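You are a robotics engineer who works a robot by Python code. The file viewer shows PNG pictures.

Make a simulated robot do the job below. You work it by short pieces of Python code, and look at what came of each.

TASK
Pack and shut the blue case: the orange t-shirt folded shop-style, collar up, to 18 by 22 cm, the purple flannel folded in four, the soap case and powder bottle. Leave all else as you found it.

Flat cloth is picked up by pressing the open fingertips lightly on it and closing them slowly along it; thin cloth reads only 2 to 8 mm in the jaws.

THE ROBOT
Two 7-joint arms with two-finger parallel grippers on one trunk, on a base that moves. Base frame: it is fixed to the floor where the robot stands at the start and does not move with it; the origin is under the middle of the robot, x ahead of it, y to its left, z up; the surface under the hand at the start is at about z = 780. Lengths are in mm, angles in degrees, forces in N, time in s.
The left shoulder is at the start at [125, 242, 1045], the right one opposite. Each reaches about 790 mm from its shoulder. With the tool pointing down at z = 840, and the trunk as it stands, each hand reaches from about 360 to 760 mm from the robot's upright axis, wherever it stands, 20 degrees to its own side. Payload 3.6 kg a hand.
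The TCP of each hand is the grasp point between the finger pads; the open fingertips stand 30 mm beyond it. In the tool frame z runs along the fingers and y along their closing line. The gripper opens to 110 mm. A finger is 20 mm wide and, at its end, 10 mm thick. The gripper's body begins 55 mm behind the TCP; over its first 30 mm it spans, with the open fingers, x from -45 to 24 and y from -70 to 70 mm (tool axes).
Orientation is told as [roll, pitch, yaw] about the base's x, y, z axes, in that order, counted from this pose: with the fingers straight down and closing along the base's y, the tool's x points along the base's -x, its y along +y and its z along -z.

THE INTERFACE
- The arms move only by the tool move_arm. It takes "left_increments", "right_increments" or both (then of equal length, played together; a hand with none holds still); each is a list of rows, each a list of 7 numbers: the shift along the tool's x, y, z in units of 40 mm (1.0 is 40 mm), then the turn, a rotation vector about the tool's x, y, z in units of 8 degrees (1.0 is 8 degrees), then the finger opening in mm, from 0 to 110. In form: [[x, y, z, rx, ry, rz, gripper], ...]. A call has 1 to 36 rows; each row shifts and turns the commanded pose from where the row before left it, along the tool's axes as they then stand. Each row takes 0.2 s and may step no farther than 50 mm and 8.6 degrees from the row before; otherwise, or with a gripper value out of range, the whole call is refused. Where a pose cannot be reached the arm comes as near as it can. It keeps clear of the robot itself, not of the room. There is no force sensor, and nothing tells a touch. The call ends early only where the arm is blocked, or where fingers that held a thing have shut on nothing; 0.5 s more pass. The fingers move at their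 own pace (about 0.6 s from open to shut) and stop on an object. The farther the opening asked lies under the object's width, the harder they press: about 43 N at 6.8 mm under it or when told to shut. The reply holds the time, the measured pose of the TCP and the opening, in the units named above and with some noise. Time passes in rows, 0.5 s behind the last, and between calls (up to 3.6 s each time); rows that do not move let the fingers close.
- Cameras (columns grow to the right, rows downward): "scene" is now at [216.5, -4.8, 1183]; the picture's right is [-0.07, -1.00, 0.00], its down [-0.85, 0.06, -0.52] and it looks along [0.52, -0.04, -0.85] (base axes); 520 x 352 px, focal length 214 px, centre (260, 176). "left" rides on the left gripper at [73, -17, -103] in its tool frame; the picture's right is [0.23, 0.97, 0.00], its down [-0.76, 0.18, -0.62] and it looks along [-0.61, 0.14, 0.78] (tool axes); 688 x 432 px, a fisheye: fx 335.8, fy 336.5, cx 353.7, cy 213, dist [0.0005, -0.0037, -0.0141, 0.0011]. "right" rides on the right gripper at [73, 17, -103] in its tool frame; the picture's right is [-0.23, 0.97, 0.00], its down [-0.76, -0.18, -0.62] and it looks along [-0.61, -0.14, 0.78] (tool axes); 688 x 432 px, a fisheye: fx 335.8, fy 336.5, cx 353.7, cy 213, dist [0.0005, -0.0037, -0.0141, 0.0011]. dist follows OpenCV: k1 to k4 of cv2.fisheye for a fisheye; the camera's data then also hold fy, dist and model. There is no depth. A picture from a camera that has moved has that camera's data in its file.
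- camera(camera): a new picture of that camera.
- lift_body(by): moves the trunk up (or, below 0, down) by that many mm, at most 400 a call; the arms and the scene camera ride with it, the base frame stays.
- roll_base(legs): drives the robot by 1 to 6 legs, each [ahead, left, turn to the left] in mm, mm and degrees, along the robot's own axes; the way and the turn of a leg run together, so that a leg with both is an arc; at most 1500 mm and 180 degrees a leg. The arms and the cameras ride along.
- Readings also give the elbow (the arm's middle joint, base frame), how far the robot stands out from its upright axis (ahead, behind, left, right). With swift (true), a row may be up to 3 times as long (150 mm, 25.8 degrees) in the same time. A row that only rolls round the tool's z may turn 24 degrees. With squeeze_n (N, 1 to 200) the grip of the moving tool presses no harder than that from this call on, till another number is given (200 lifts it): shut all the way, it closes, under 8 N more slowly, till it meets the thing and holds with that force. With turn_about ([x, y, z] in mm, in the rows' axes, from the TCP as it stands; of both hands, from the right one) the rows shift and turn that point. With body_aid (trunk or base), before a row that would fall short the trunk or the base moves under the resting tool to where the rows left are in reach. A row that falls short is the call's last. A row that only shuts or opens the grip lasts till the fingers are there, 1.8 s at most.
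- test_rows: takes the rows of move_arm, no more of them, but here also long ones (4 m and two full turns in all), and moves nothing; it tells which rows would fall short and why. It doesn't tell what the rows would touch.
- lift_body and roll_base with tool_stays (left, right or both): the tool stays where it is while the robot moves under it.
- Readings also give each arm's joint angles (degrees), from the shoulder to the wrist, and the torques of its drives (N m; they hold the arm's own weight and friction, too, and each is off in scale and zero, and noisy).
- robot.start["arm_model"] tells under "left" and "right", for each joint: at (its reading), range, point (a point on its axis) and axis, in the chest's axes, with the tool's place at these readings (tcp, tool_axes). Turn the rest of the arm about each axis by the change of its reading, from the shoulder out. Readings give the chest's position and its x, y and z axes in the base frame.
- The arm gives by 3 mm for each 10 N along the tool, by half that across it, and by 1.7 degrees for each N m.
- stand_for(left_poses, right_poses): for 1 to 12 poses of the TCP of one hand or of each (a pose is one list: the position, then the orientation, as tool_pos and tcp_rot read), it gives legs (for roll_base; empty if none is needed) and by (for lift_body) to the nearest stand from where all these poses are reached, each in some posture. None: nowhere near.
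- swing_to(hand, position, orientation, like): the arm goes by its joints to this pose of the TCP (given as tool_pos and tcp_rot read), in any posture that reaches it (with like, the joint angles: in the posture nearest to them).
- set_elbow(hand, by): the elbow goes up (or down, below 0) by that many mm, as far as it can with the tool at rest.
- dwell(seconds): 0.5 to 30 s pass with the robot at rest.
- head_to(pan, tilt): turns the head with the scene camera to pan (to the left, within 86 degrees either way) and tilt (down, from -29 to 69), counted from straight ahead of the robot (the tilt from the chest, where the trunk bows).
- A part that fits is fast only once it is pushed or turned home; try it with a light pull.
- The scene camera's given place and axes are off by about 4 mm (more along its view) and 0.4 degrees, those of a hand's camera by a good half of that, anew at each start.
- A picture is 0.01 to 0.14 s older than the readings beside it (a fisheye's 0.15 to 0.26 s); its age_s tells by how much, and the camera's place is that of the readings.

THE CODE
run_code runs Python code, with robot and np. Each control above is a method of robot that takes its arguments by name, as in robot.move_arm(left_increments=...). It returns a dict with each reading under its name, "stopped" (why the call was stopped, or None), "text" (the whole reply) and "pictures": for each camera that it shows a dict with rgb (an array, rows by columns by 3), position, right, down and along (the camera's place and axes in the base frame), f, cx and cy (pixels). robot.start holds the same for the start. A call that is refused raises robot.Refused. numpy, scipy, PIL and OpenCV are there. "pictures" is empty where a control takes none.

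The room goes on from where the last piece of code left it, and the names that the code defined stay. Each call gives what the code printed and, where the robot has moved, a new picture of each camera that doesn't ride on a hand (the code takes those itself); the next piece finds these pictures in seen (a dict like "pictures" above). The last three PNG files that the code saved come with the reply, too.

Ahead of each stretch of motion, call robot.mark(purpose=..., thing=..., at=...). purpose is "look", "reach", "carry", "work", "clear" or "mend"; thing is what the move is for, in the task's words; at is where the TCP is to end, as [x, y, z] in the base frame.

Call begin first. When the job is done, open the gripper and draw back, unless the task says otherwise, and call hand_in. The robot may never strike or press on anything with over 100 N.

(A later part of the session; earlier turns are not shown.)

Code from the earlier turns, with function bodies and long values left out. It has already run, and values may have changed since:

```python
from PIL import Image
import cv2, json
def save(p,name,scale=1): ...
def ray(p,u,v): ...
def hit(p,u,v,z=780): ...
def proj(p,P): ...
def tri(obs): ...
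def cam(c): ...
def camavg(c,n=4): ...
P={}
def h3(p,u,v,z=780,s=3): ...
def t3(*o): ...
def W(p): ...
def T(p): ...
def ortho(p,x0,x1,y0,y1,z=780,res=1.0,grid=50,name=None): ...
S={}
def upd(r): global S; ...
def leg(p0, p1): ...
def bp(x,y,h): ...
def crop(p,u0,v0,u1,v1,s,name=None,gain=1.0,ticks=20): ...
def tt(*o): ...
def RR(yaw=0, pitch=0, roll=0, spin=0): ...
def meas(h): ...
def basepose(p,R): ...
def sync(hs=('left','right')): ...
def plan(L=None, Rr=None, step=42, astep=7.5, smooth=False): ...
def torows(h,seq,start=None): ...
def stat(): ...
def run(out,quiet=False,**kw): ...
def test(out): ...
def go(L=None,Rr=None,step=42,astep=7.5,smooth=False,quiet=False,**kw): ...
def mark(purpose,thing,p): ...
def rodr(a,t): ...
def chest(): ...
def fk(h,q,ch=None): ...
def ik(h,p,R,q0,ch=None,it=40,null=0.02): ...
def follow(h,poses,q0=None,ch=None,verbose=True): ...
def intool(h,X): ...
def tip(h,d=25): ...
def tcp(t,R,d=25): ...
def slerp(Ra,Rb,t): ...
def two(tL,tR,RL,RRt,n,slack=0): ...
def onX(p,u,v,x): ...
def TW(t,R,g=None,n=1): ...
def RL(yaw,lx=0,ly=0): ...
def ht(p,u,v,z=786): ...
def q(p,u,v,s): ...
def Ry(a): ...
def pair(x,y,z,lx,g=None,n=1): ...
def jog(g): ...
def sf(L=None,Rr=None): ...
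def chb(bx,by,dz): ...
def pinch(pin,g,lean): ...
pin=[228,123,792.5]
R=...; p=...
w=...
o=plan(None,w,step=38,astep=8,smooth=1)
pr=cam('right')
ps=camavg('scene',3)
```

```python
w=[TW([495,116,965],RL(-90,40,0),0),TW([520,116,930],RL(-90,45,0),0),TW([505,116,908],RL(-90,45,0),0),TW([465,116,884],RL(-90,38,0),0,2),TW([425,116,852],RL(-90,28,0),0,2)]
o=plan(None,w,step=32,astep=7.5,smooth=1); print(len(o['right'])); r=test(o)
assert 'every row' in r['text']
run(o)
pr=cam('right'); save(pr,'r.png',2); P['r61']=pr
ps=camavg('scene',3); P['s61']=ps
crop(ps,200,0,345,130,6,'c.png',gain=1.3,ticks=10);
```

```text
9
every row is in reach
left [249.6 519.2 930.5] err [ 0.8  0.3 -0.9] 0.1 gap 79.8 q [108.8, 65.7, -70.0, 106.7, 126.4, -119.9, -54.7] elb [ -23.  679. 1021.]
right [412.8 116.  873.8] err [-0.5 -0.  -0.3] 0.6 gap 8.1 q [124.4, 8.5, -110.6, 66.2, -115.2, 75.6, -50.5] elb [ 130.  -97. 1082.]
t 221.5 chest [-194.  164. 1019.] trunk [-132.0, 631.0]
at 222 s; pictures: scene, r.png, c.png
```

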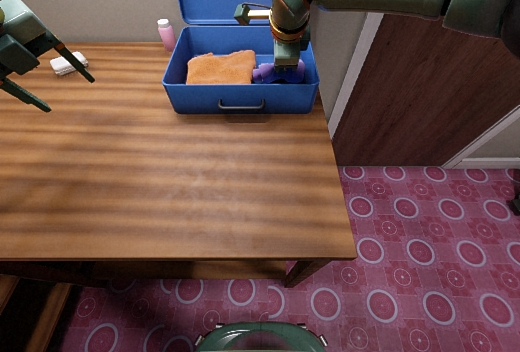

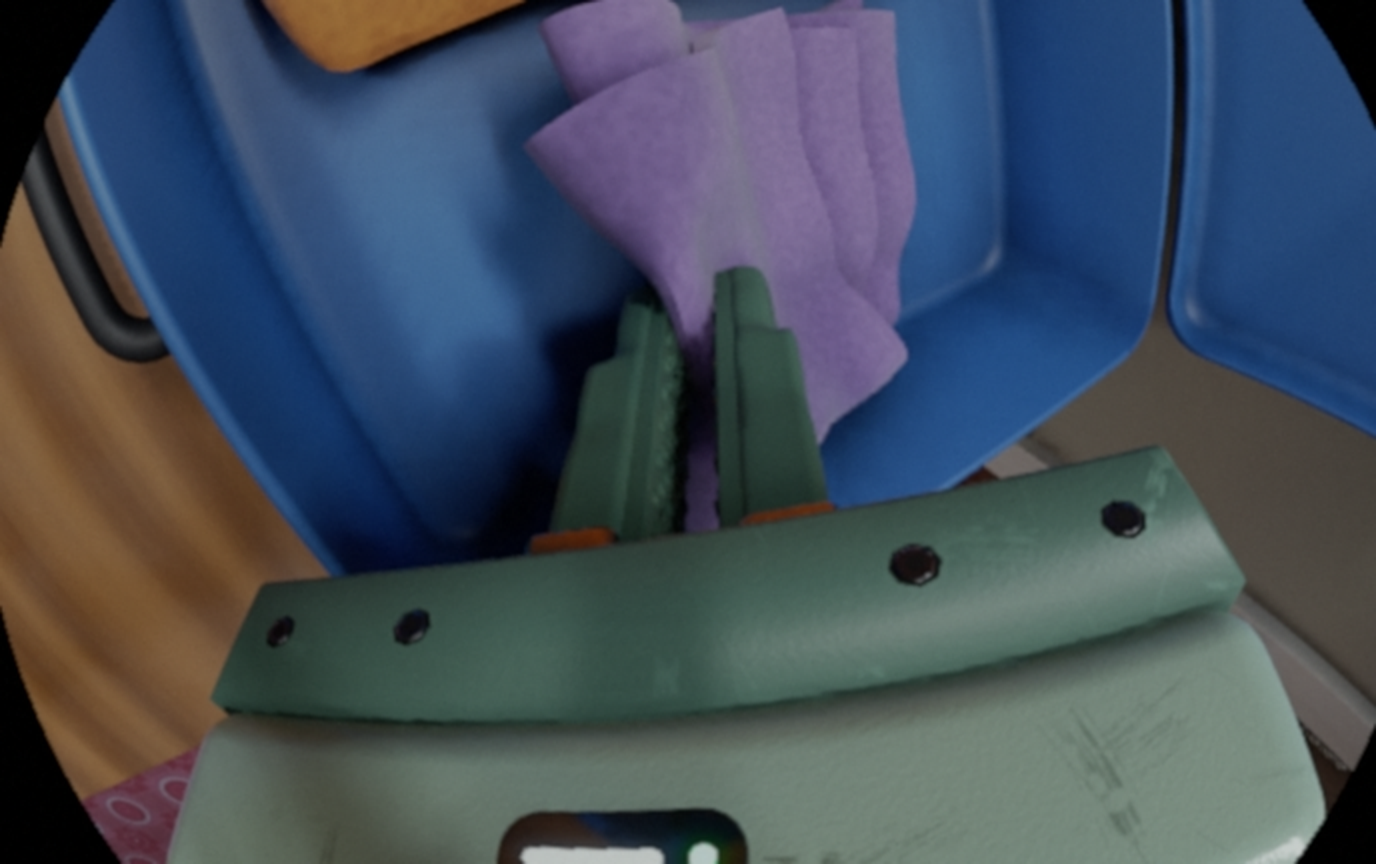

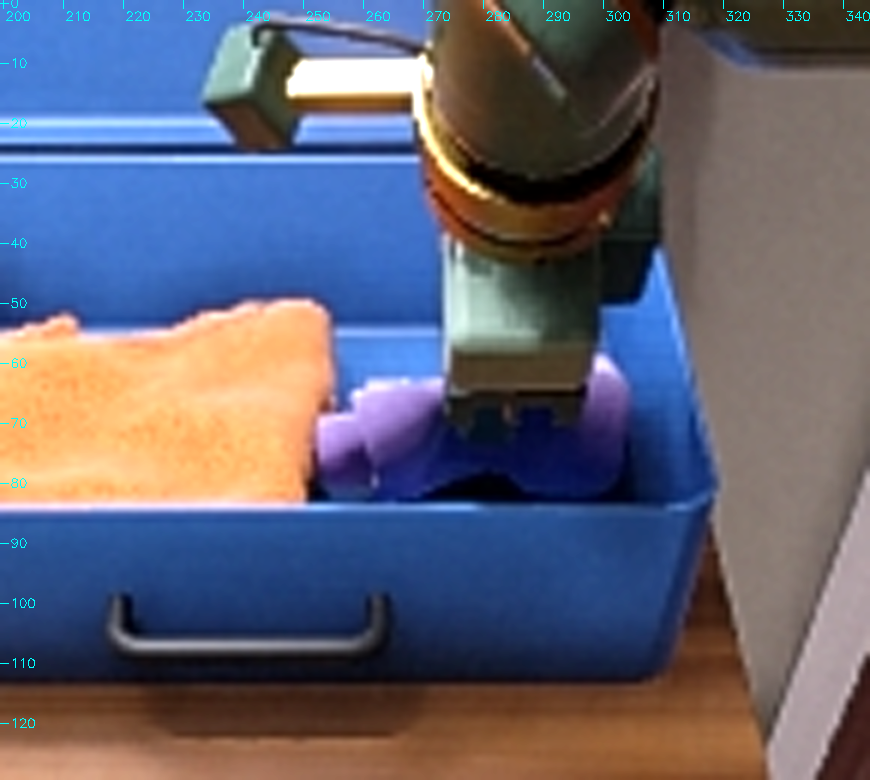

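```python
w=[TW([400,116,826],RL(-90,16,0),0,2),TW([381,116,808],RL(-90,7,0),0,2),TW([379,116,803],RL(-90,5,0),0,1)]
o=plan(None,w,step=32,astep=7.5,smooth=1); print(len(o['right'])); r=test(o)
assert 'every row' in r['text']
run(o)
pr=cam('right'); save(pr,'r.png',2); P['r62']=pr
a=ortho(pr,320,620,10,240,z=792,res=0.4,grid=20,name='o1.png')
```

```text
5
every row is in reach
left [249.3 519.3 930.7] err [ 0.4  0.5 -0.7] 0.1 gap 79.8 q [108.8, 65.7, -70.0, 106.7, 126.3, -119.9, -54.7] elb [ -23.  679. 1021.]
right [378.5 116.4 831.8] err [1.7 0.4 3.9] 0.8 gap 8.4 q [119.2, 2.5, -110.6, 49.8, -100.6, 91.9, -72.9] elb [ 134.  -64. 1055.]
t 222.9 chest [-194.  164. 1019.] trunk [-132.0, 631.0]
at 223 s; pictures: scene, r.png, o1.png
```

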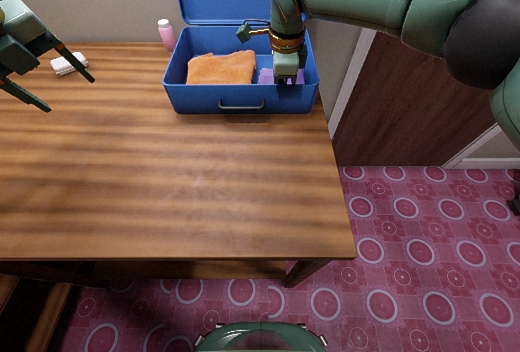

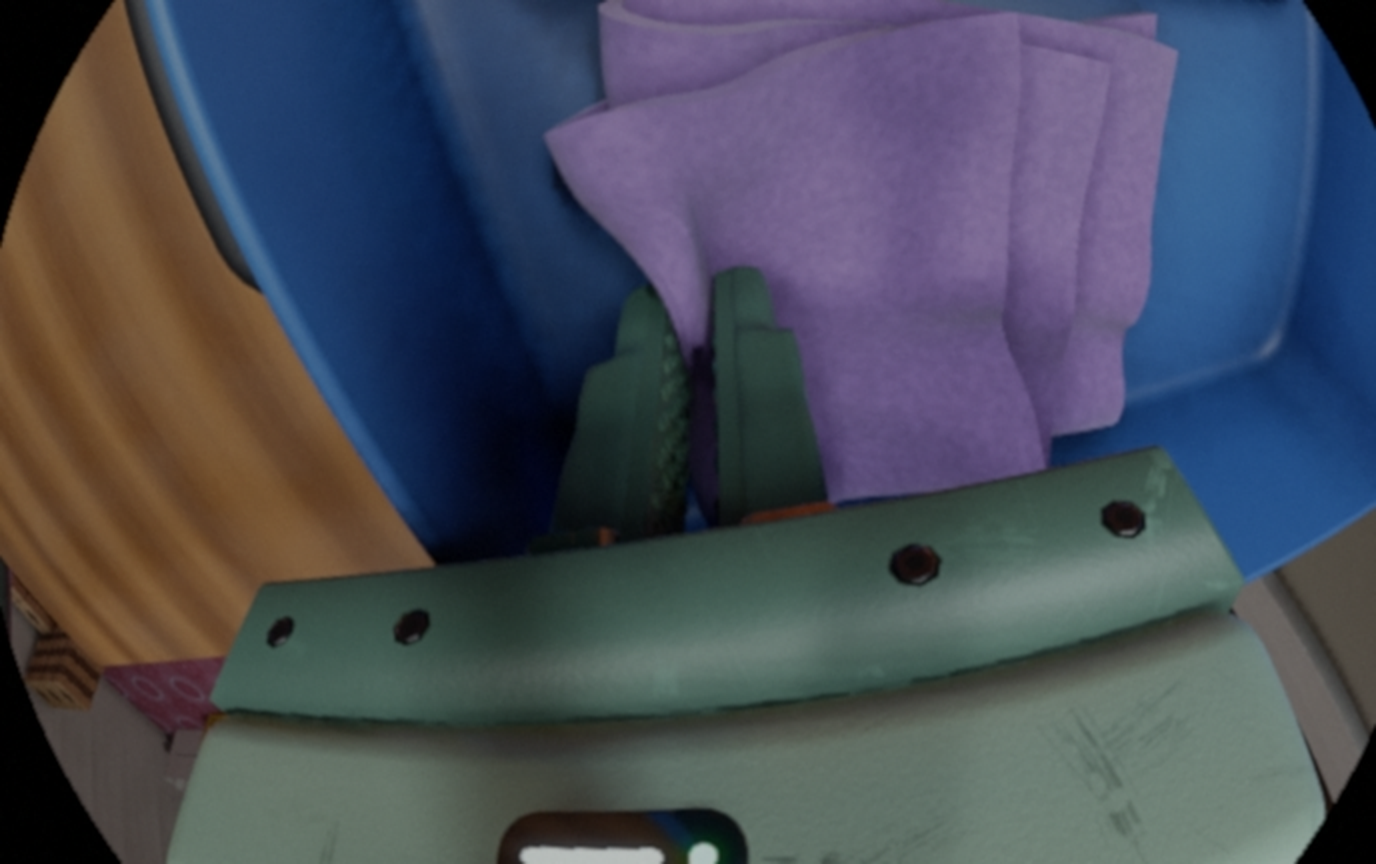

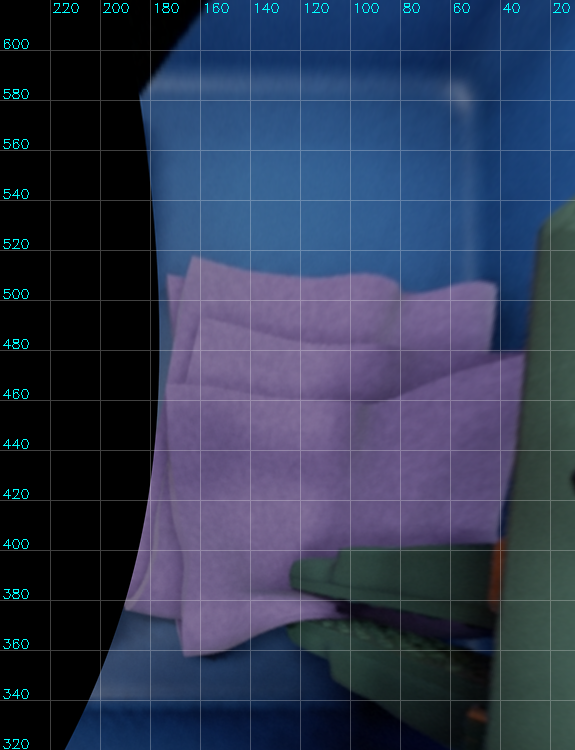

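```python
mark('clear','purple flannel',[440,112,915])
w=[TW([379,116,807],RL(-90,5,0),18,1),TW([379,116,809],RL(-90,5,0),30,1),TW([381,116,822],RL(-90,5,0),36,1),TW([392,115,860],RL(-90,8,0),40,1),TW([440,112,890],RL(-90,18,0),44,2)]
o=plan(None,w,step=42,astep=7.5); print(len(o['right'])); r=test(o)
assert 'every row' in r['text']
run(o)
pr=camavg('right',3); save(pr,'r.png',2); P['r63']=pr
a=ortho(pr,320,620,10,240,z=795,res=0.4,grid=20,name='o1.png')
ps=camavg('scene',3); P['s63']=ps
crop(ps,200,0,345,130,6,'c.png',gain=1.3,ticks=10);
```

```text
6
every row is in reach
left [249.6 519.1 930.6] err [ 0.7  0.2 -0.8] 0.1 gap 79.8 q [108.9, 65.7, -70.0, 106.7, 126.4, -119.9, -54.6] elb [ -23.  679. 1021.]
right [432.3 111.3 914. ] err [ 0.  -0.7  0.2] 0.2 gap 44.1 q [124.7, -1.6, -110.0, 38.4, -102.5, 89.9, -78.1] elb [ 127.  -42. 1084.]
t 224.6 chest [-194.  164. 1019.] trunk [-132.0, 631.0]
at 225 s; pictures: scene, r.png, o1.png, c.png
```

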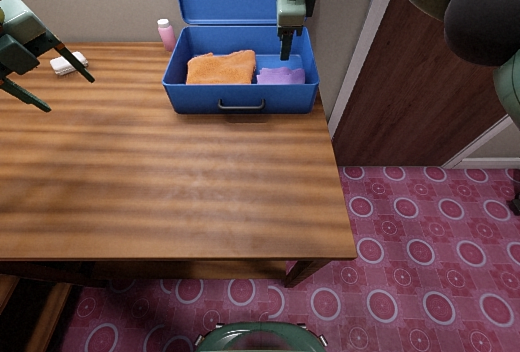

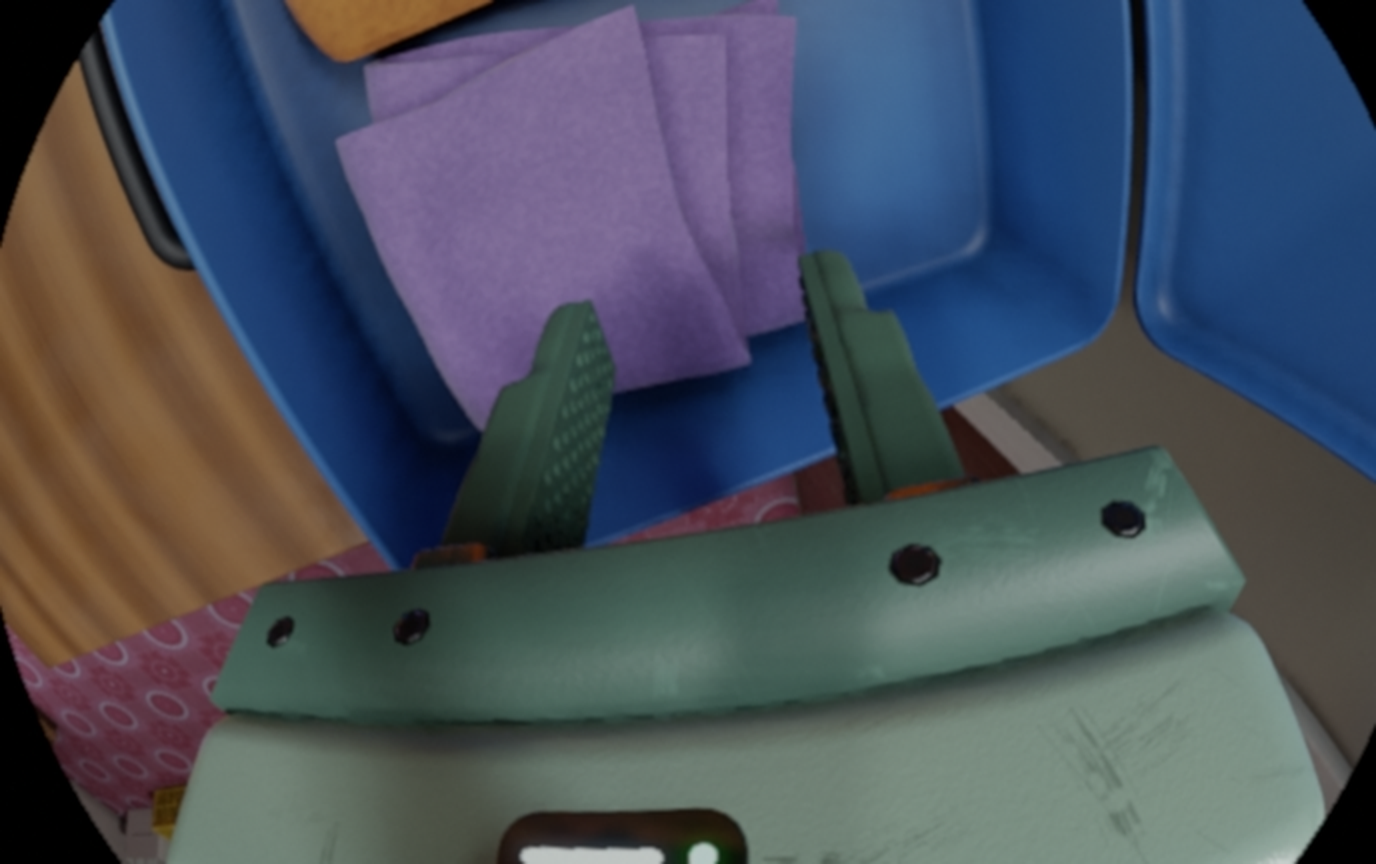

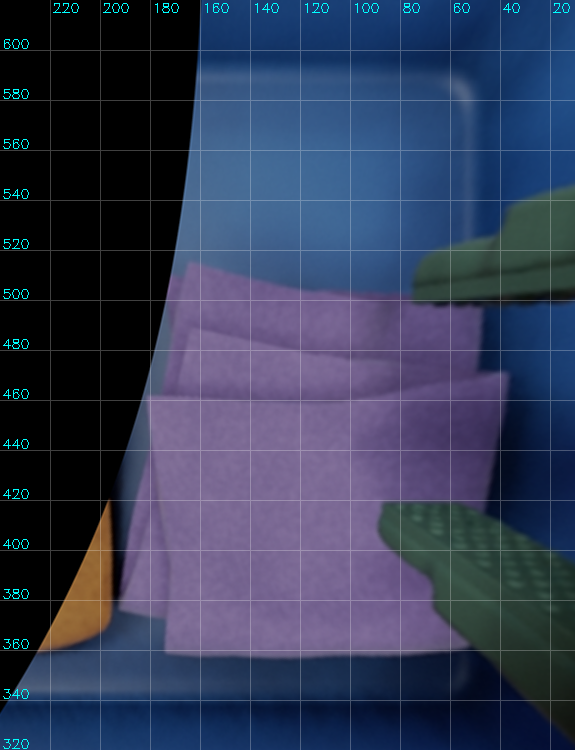

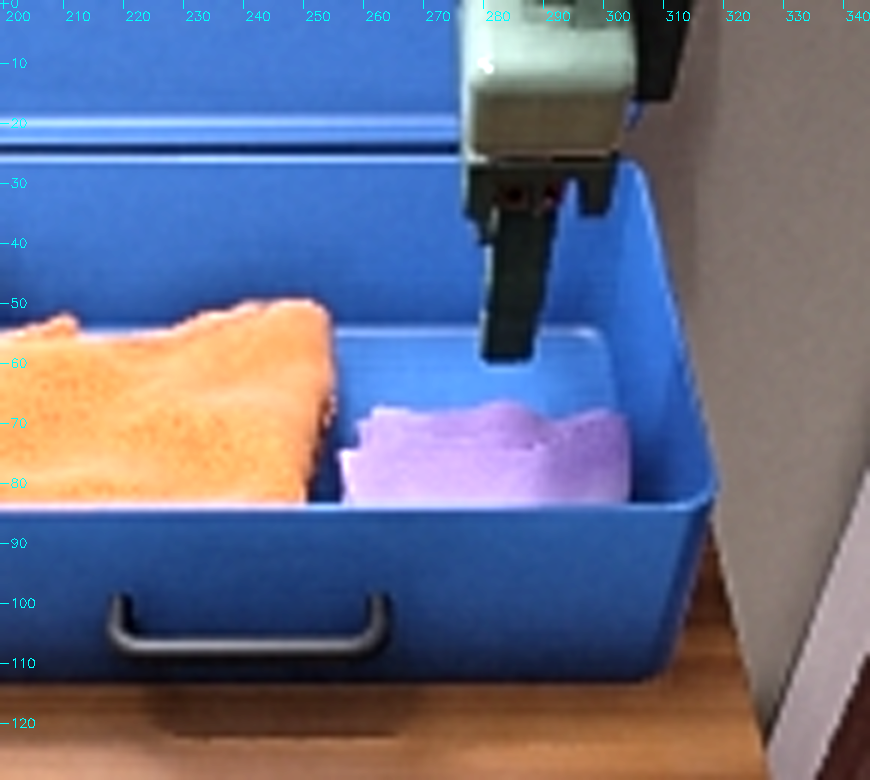

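```python
mark('mend','purple flannel',[470,120,822])
b=T([S['robot x, y, heading'][0],S['robot x, y, heading'][1],0]); print(b)
upd(robot.roll_base(legs=[[float(-245-b[0]),float(354-b[1]),0]],tool_stays='right')); sync(); stat()
print(T([S['robot x, y, heading'][0],S['robot x, y, heading'][1],0]),S['robot x, y, heading'],S['stands out'])
pr=camavg('right',3); P['r64']=pr
a=ortho(pr,320,620,10,240,z=795,res=0.4,grid=20,name='o1.png')
ps=camavg('scene',4); P['s64']=ps; save(ps,'s.png',2)
pl=camavg('left',3); P['l64']=pl; save(pl,'l.png',1.5)
```

```text
[-316.7620034   164.02637959    0.        ]
left [320.6 708.1 930.6] err [0. 0. 0.] 0.0 gap 79.8 q [108.8, 65.7, -70.0, 106.7, 126.4, -119.9, -54.7] elb [  49.  868. 1020.]
right [431.7 111.4 913.9] err [0. 0. 0.] 0.0 gap 44.1 q [134.2, 38.0, -113.3, 84.5, -107.3, 85.0, -70.5] elb [ 139.  -59. 1112.]
t 229.4 chest [-122.  353. 1019.] trunk [-132.0, 631.0]
[-243.42738393  353.32319306    0.        ] [581.9, 434.4, -68.4] [720.0, 320.0, 580.0, 490.0]
at 229 s; pictures: scene, o1.png, s.png, l.png
```

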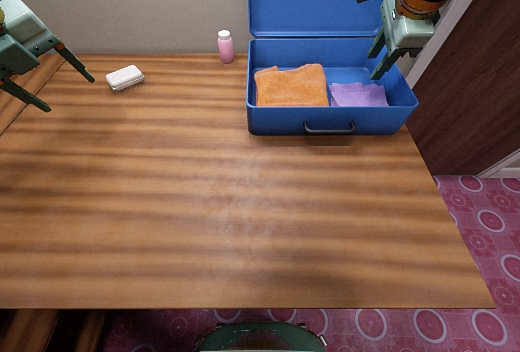

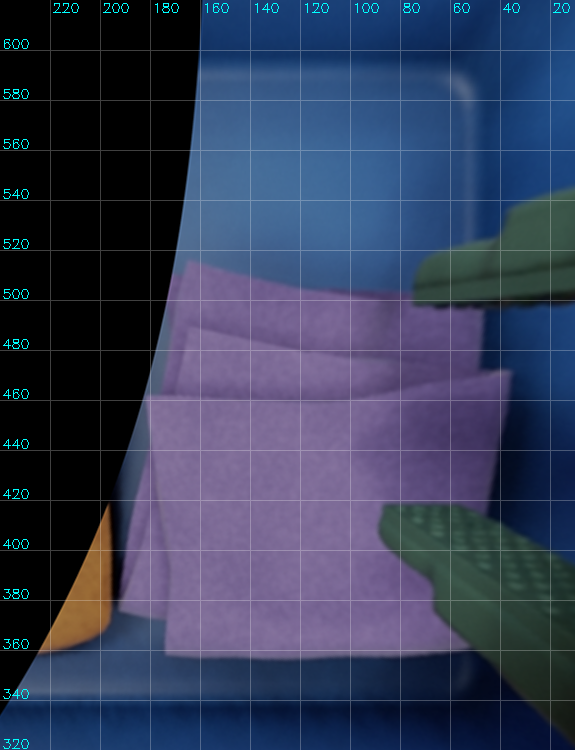

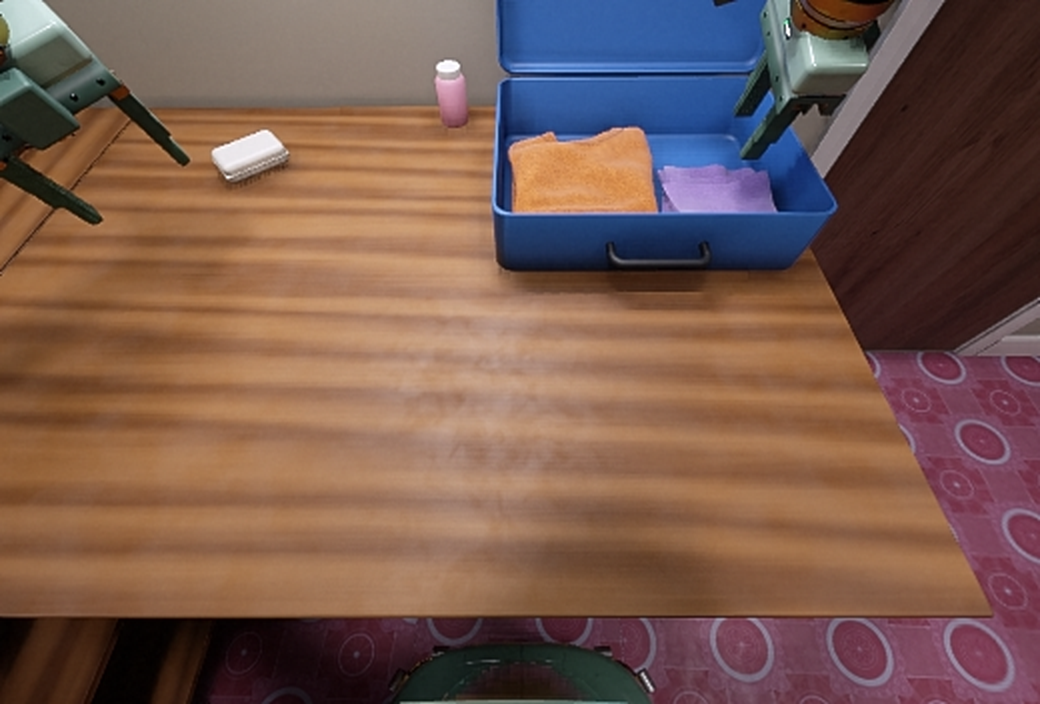

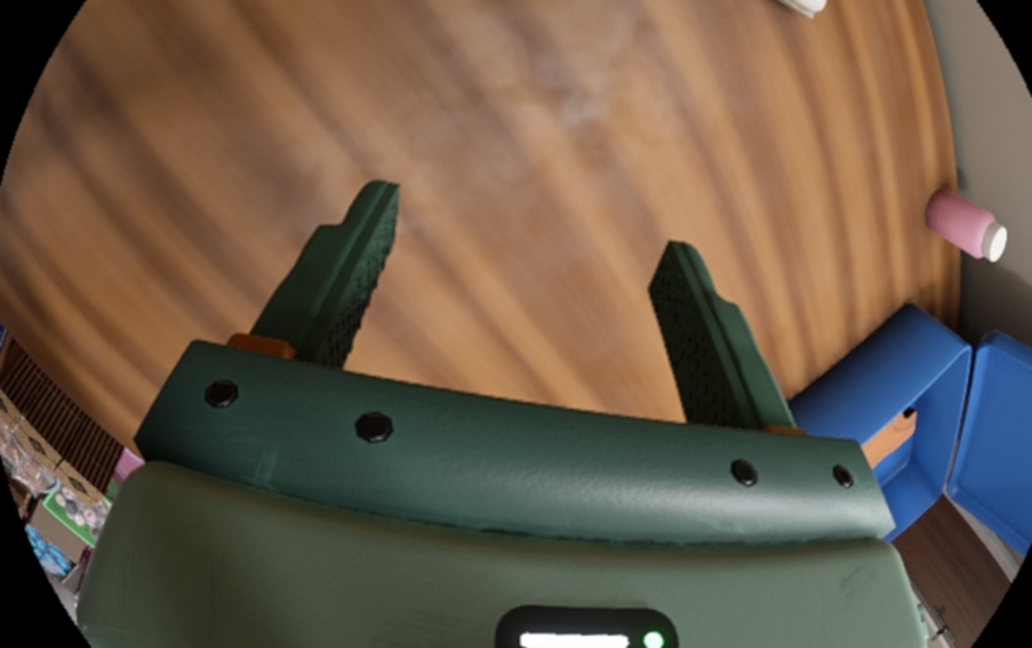

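```python
upd(robot.lift_body(by=-55)); sync(); stat(); print(chest(),S['stands out'])
pr=camavg('right',3); P['r65']=pr; save(pr,'r1.png',2)
Rq=RL(-90,-6,0)
follow('right',[TW([466,125,800],Rq)])
```

```text
STOPPED: the arm was blocked (the scanner: something stands in the trunk's way); the commanded pose is now the measured one
left [320.8 708.6 891.5] err [0. 0. 0.] 0.0 gap 79.8 q [106.0, 67.4, -62.4, 110.8, 128.2, -124.0, -50.9] elb [ 57. 873. 970.]
right [432.  111.5 874.9] err [0. 0. 0.] 0.0 gap 44.1 q [134.0, 41.6, -106.5, 89.9, -114.2, 90.3, -69.3] elb [ 151.  -75. 1058.]
t 231.7 chest [-104.  353.  981.] trunk [-93.0, 670.0]
(array([-104.41357938,  352.92052142,  981.2       ]), array([[ 9.22501850e-01, -4.14050874e-04,  3.86080905e-01],
       [ 3.27411171e-04,  9.99974119e-01,  1.87291983e-04],
       [-3.86100000e-01, -1.00000000e-04,  9.22500000e-01]])) [720.0, 320.0, 590.0, 500.0]
right [469. 125. 825.] err 0.0 [ 124.   19. -111.   45. -104.  112. -103.] elb [ 213.   36. 1024.]
at 232 s; pictures: scene, r1.png
```

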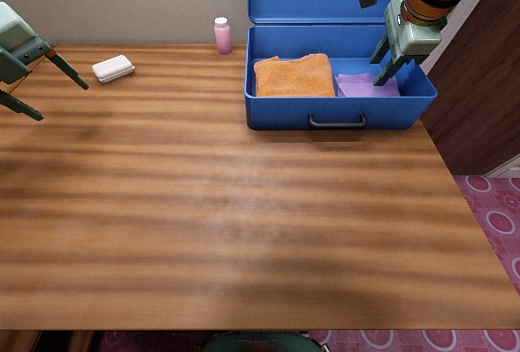

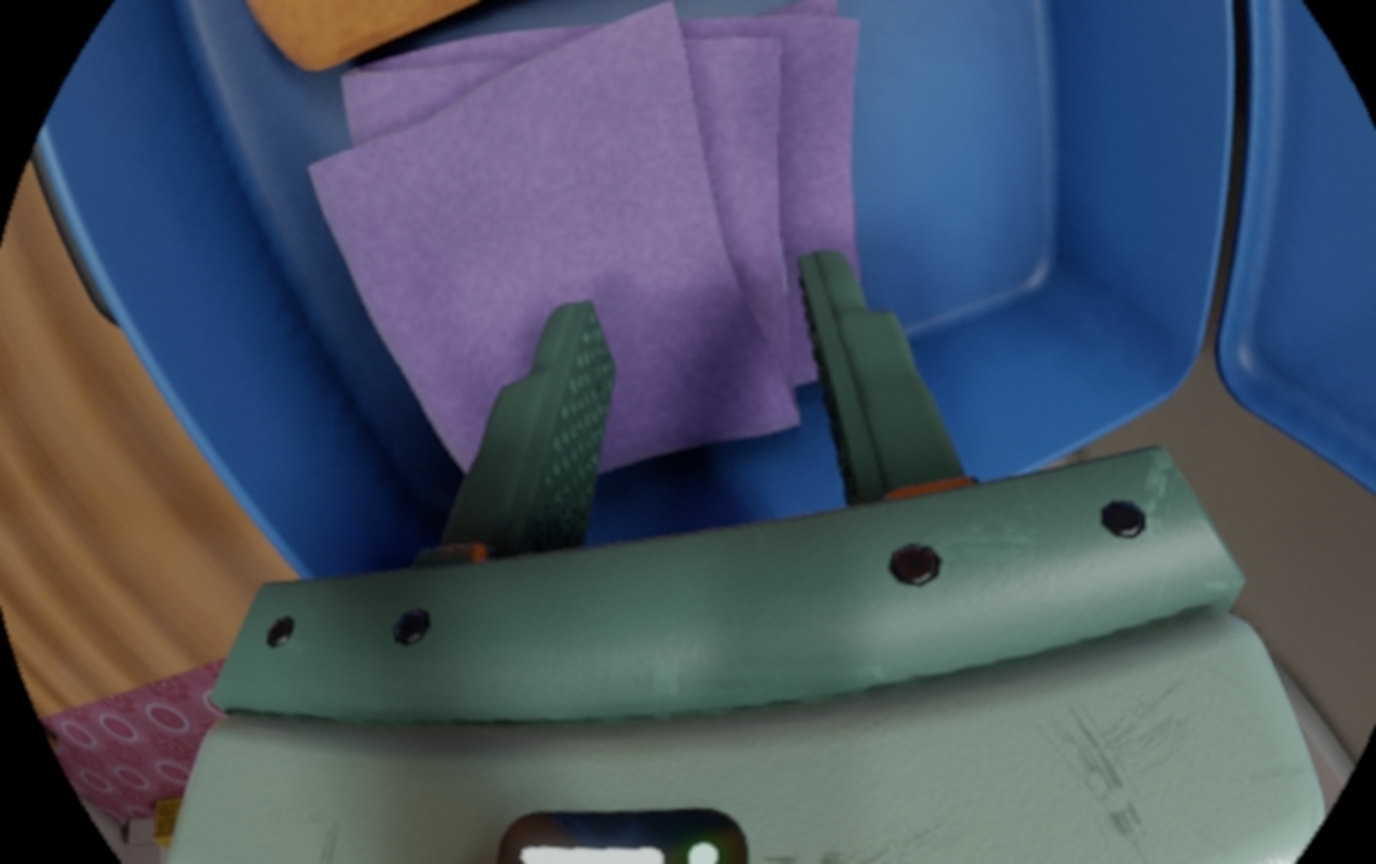

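```python
o=plan(None,[TW([464,122,838],Rq,52,3)]); r=test(o); assert 'every row' in r['text']
run(o)
pr=camavg('right',4); P['r66']=pr; save(pr,'r.png',2)
save(P['r64'],'r1.png',2)
```

```text
every row is in reach
left [320.7 707.6 891.5] err [-0.1 -0.9  0. ] 0.0 gap 79.8 q [106.0, 67.4, -62.5, 110.9, 128.2, -124.0, -50.8] elb [ 57. 873. 970.]
right [465.7 121.6 862.5] err [-0.9 -0.4 -0.4] 0.2 gap 52.2 q [129.3, 18.4, -115.0, 44.3, -101.0, 115.1, -106.2] elb [ 209.   38. 1049.]
t 233.0 chest [-105.  353.  981.] trunk [-93.0, 670.0]
at 233 s; pictures: scene, r.png, r1.png
```

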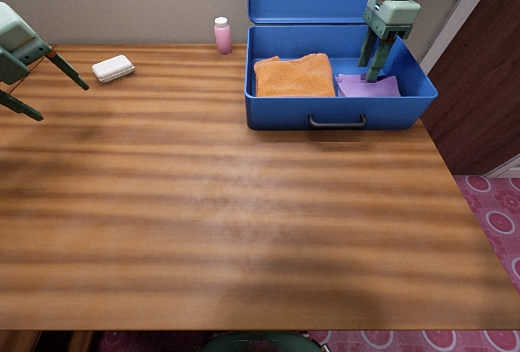

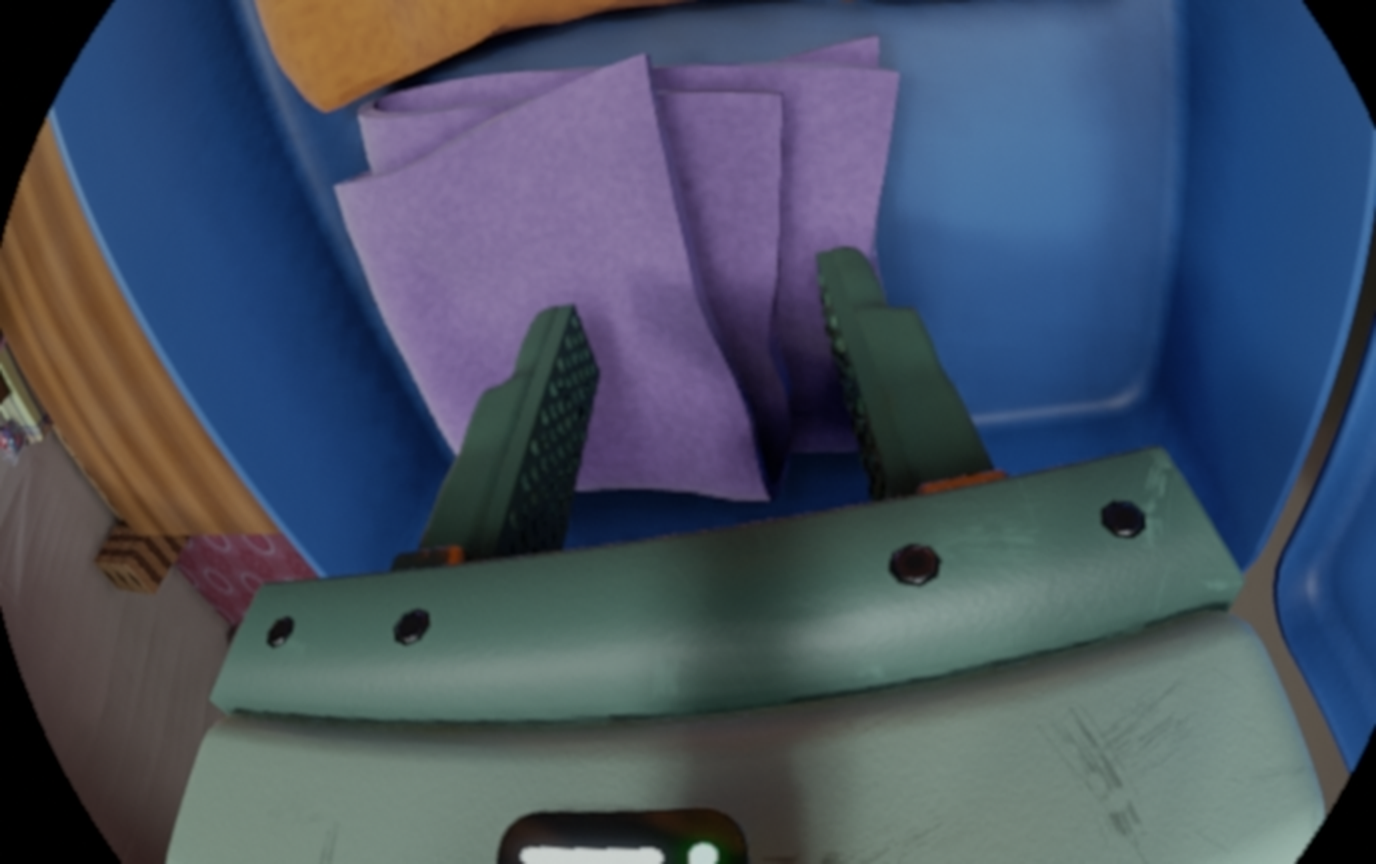

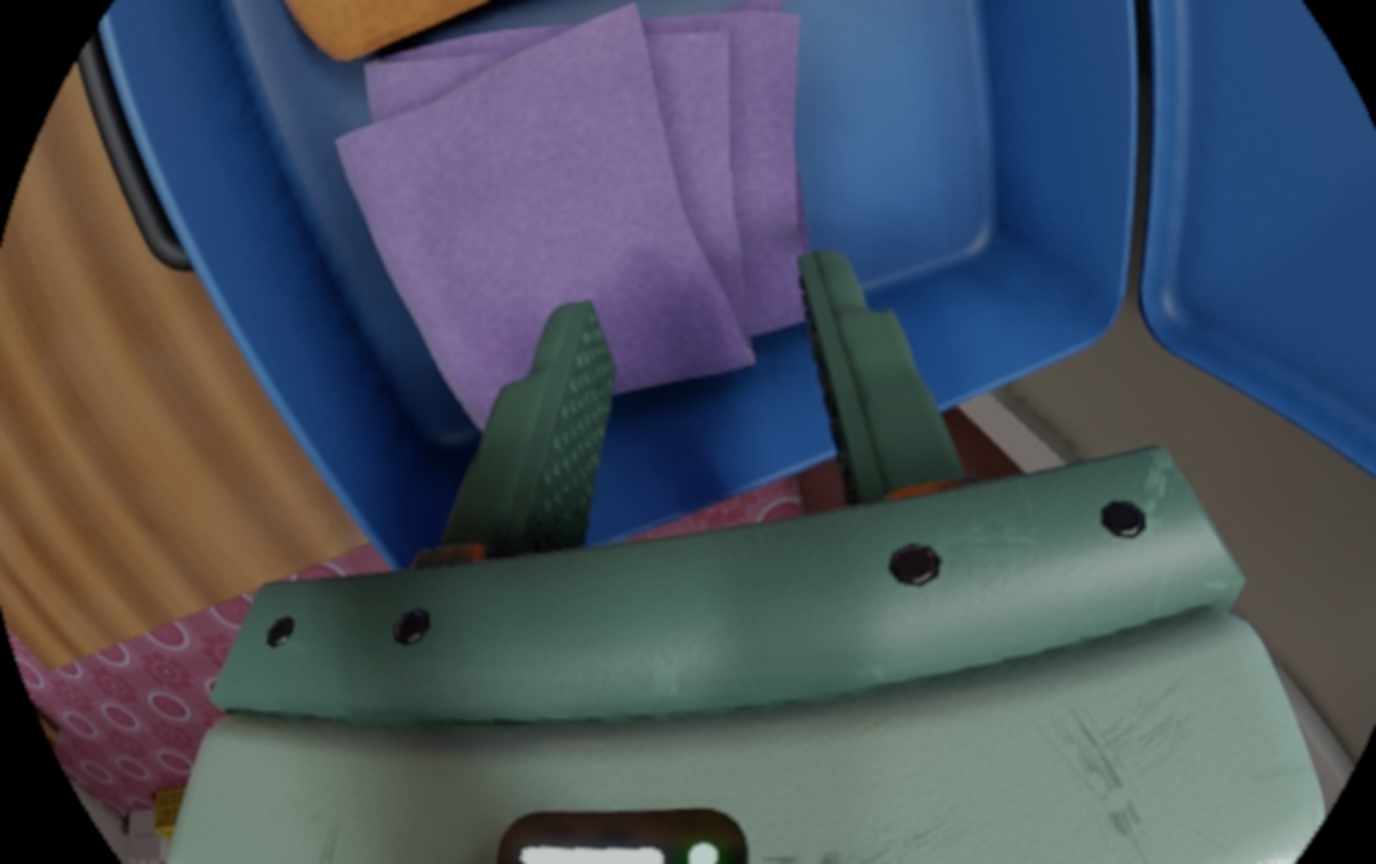

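```python
A,B,C=P['r64'],P['r65'],P['r66']
pts={'top L':[(637,3),(672,1),(646,54)],'third L':[(728,31),(780,38),(781,94)],'second L':[(799,13),(859,18),(899,71)],'bottom L':[None,None,(879,37)],
'top R':[(755,365),(800,426),(770,501)],'fold L':[(335,139),(308,166),(334,185)],'inner fold L':[(364,63),(341,74),(358,108)]}
for k,v in pts.items():
    o=[q(p,*uv,2) for p,uv in zip((A,B,C),v) if uv]
    if len(o)>1: print(k,tt(*o))
print('floor corner',tt(q(A,985,240,2),q(B,1043,278,2),q(C,1140,398,2)))
print(T(A['position']),T(B['position']),T(C['position']))
a=ortho(C,400,560,30,200,z=792,res=0.25,grid=10,name='o1.png')
crop(C,300,10,470,260,4,'c.png',gain=1.6);
```

```text
top L (array([459.3, 181.2, 811. ]), [0.5, 0.4, 0.1])
third L (array([486.2, 164.9, 806.7]), [0.7, 0.6, 0.1])
second L (array([514.6, 165.3, 799.7]), [0.7, 0.5, 0.2])
top R (array([464.3,  54.6, 824.3]), [0.2, 0.4, 0.2])
fold L (array([362.2, 174.2, 807.6]), [0.8, 0.6, 0.2])
inner fold L (array([378.1, 192. , 804.4]), [0.9, 0.5, 0.4])
floor corner (array([592.2,  51.3, 791.4]), [1.5, 1.0, 0.9])
[ 415.66006697  185.72778124 1016.3       ] [415.56708932 185.7645937  977.6       ] [493.33848926 195.84275585 962.7       ]
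at 233 s; pictures: o1.png, c.png
```

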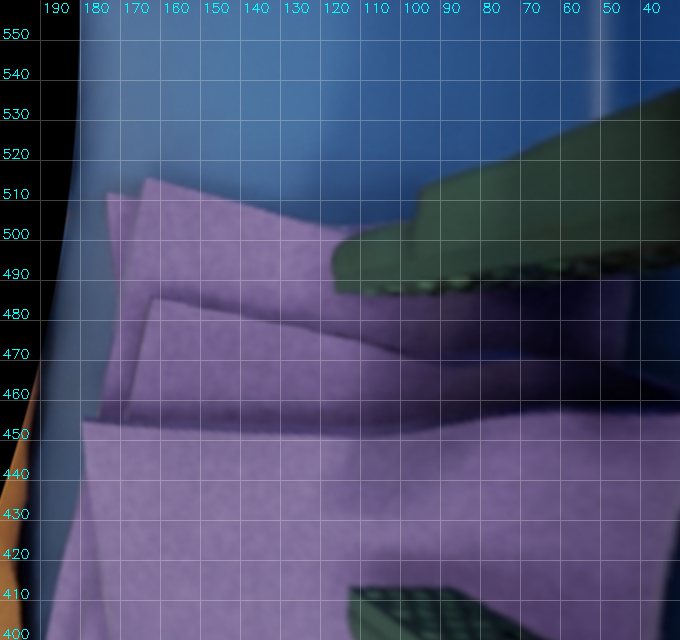

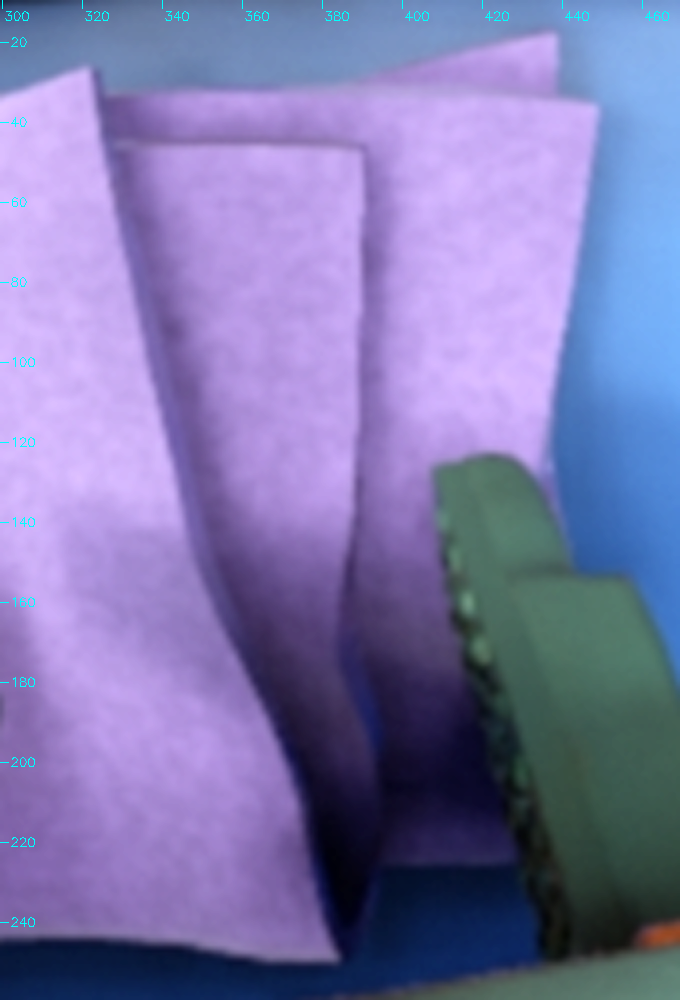

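```python
def enh(p,z,g=2.2):
    im=ortho(p,440,530,40,190,z=z,res=0.17,grid=0).astype(float).mean(2)
    im=cv2.GaussianBlur(im,(0,0),2); bg=cv2.GaussianBlur(im,(0,0),35)
    return np.clip(128+(im/bg-1)*500,0,255).astype(np.uint8)
ims=[]
for p in (A,C):
    im=cv2.cvtColor(enh(p,805),cv2.COLOR_GRAY2RGB)
    for x in range(450,530,10):
        i=int((530-x)/0.17); cv2.line(im,(0,i),(14,i),(255,255,0),1); cv2.putText(im,str(x),(16,i+4),0,0.4,(255,255,0),1)
    for y in range(50,190,10):
        j=int((190-y)/0.17); cv2.line(im,(j,0),(j,14),(255,255,0),1); cv2.putText(im,str(y),(j-10,26),0,0.4,(255,255,0),1)
    ims.append(im)
Image.fromarray(np.vstack(ims)).save('a.png')
```

```text
at 233 s; pictures: a.png
```

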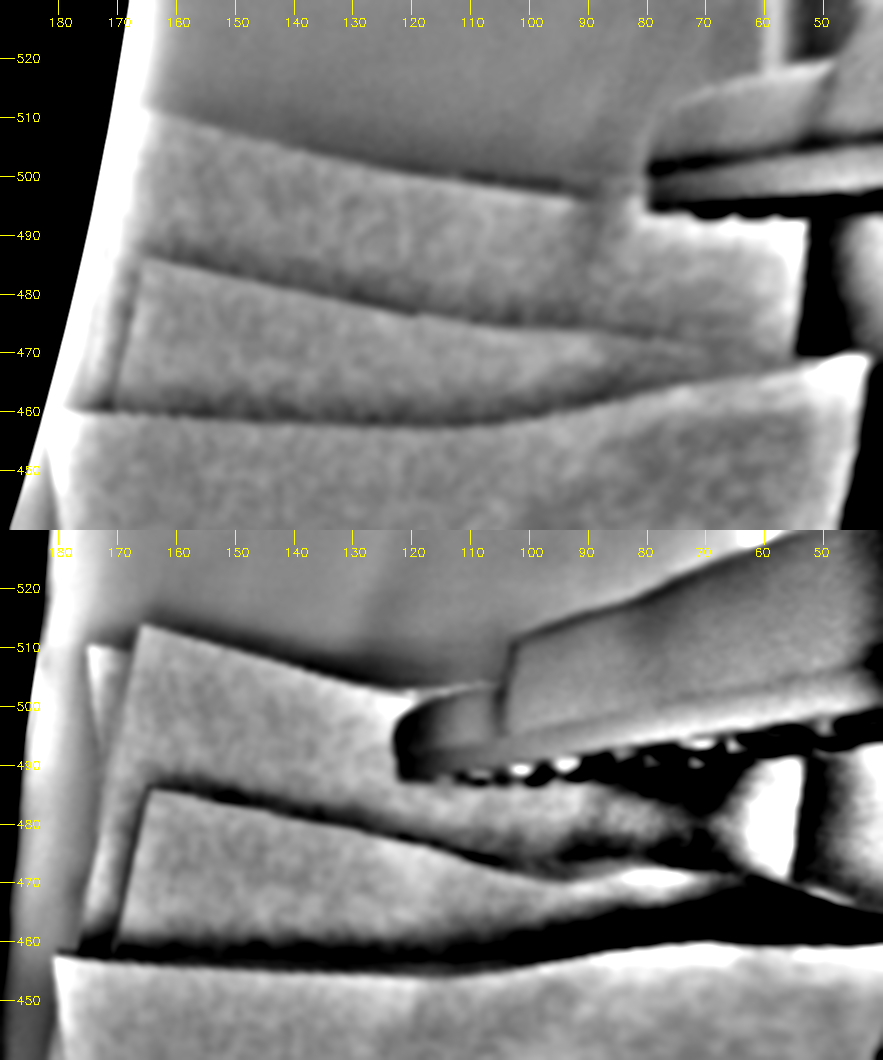

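```python
def pinchx(pin,g,lean):
    R=RL(-90,-lean,0); a=np.array([np.cos(np.radians(lean)),0,-np.sin(np.radians(lean))])
    return np.array(pin,float)+a*g/2-30*R[:,2],R
pin=[434,123,802.3]
p,R=pinchx(pin,52,3.2); print(p)
run(plan(None,[(p+[0,0,12],R,52,1),(p,R,52,2)]))
pr=camavg('right',2); P['r67']=pr; save(pr,'r.png',2)
```

```text
[461.63410502 123.         830.8018638 ]
left [320.8 707.8 891.3] err [ 0.  -0.8 -0.2] 0.0 gap 79.8 q [106.0, 67.4, -62.5, 110.9, 128.2, -124.0, -50.8] elb [ 57. 873. 970.]
right [460.8 122.9 830.7] err [-0.8 -0.1 -0.1] 0.2 gap 52.2 q [127.1, 23.4, -112.1, 54.9, -102.1, 106.2, -95.8] elb [ 204.   12. 1037.]
t 233.9 chest [-104.  353.  981.] trunk [-93.0, 670.0]
at 234 s; pictures: scene, r.png
```

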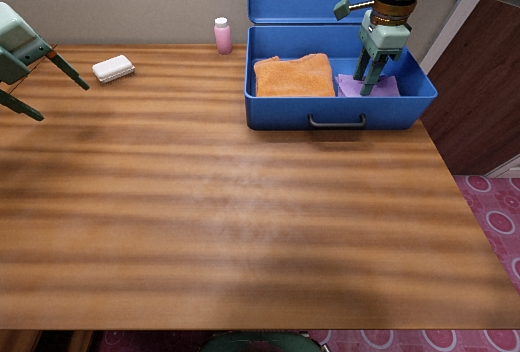

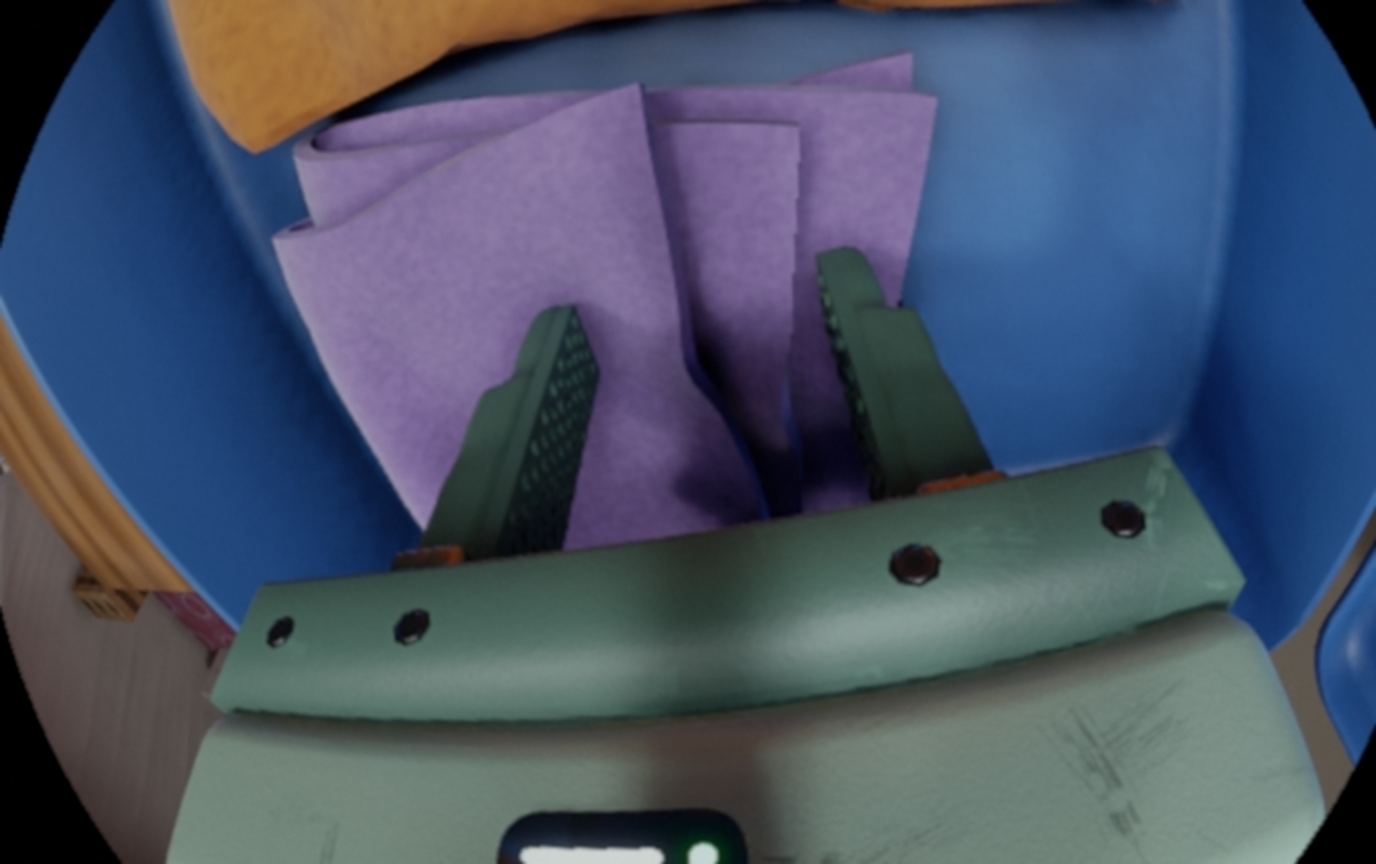

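```python
pin=[434.5,123,801.7]
w=[]
for g,l in [(52,5.4),(46,6),(40,6.9),(34,8)]:
    p,R=pinchx(pin,g,l); w.append((p,R,g,1))
run(plan(None,w))
pr=camavg('right',2); P['r68']=pr; save(pr,'r.png',2)
```

```text
left [320.8 707.8 891.2] err [ 0.  -0.8 -0.3] 0.0 gap 79.8 q [106.0, 67.4, -62.5, 110.9, 128.2, -124.0, -50.8] elb [ 57. 873. 970.]
right [455.1 122.8 829.1] err [-0.4 -0.2  0.1] 0.2 gap 32.1 q [126.7, 20.8, -114.2, 49.7, -100.8, 111.8, -101.6] elb [ 208.   26. 1035.]
t 235.1 chest [-104.  353.  981.] trunk [-93.0, 670.0]
at 235 s; pictures: scene, r.png
```

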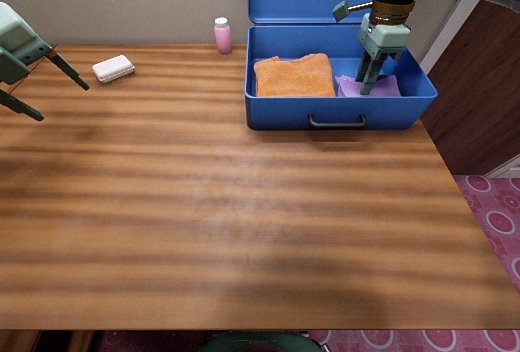

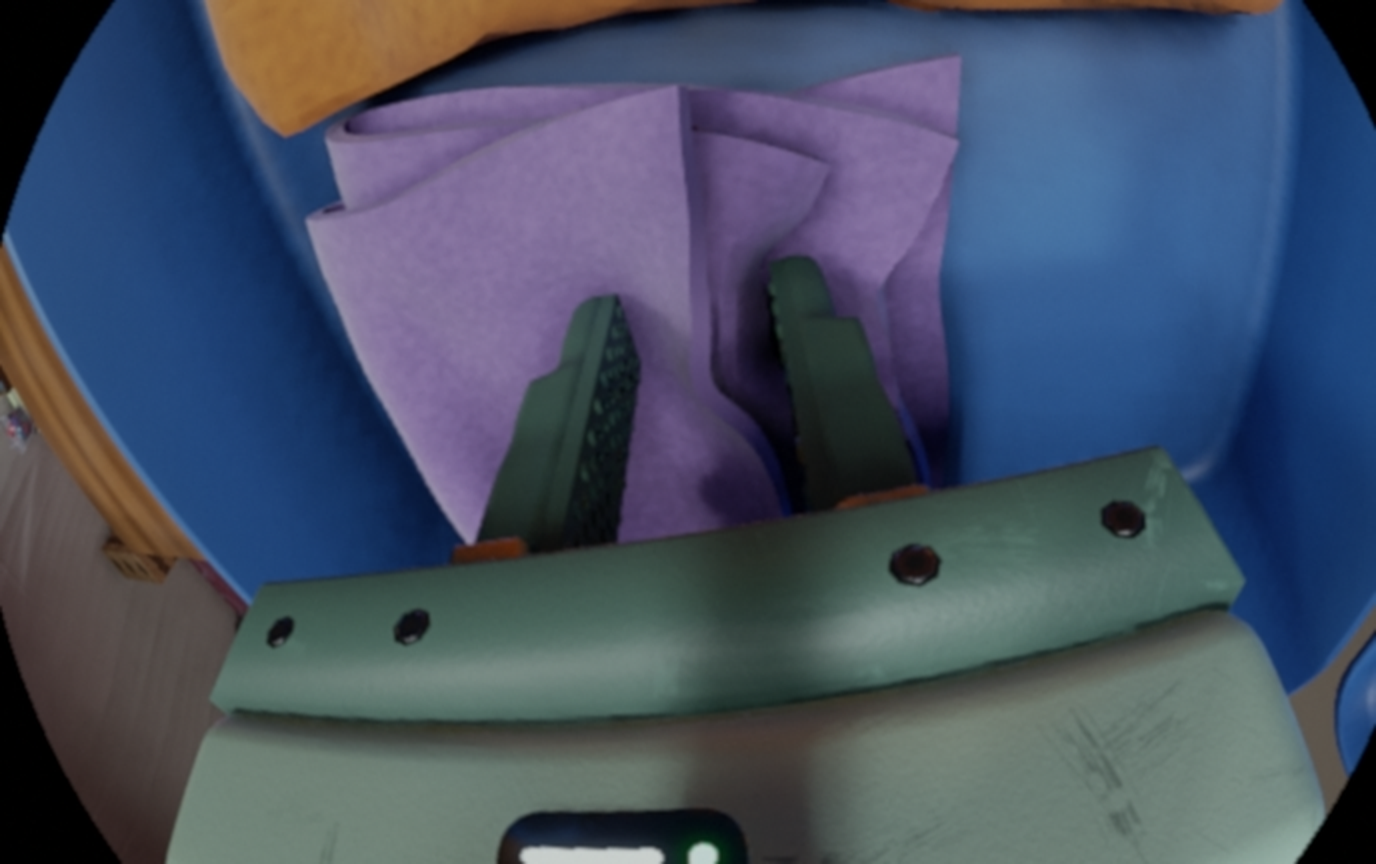

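```python
a=ortho(P['r67'],410,540,50,200,z=797,res=0.25,grid=10)
b=ortho(P['r68'],410,540,50,200,z=797,res=0.25,grid=10)
Image.fromarray(np.clip(np.hstack([a,b])*1.4,0,255).astype(np.uint8)).save('a.png')
crop(P['r68'],280,20,490,270,4,'c.png',gain=1.8);
ps=camavg('scene',6); crop(ps,325,55,410,105,12,'b.png',gain=1.2,ticks=10);
```

```text
at 235 s; pictures: a.png, c.png, b.png
```

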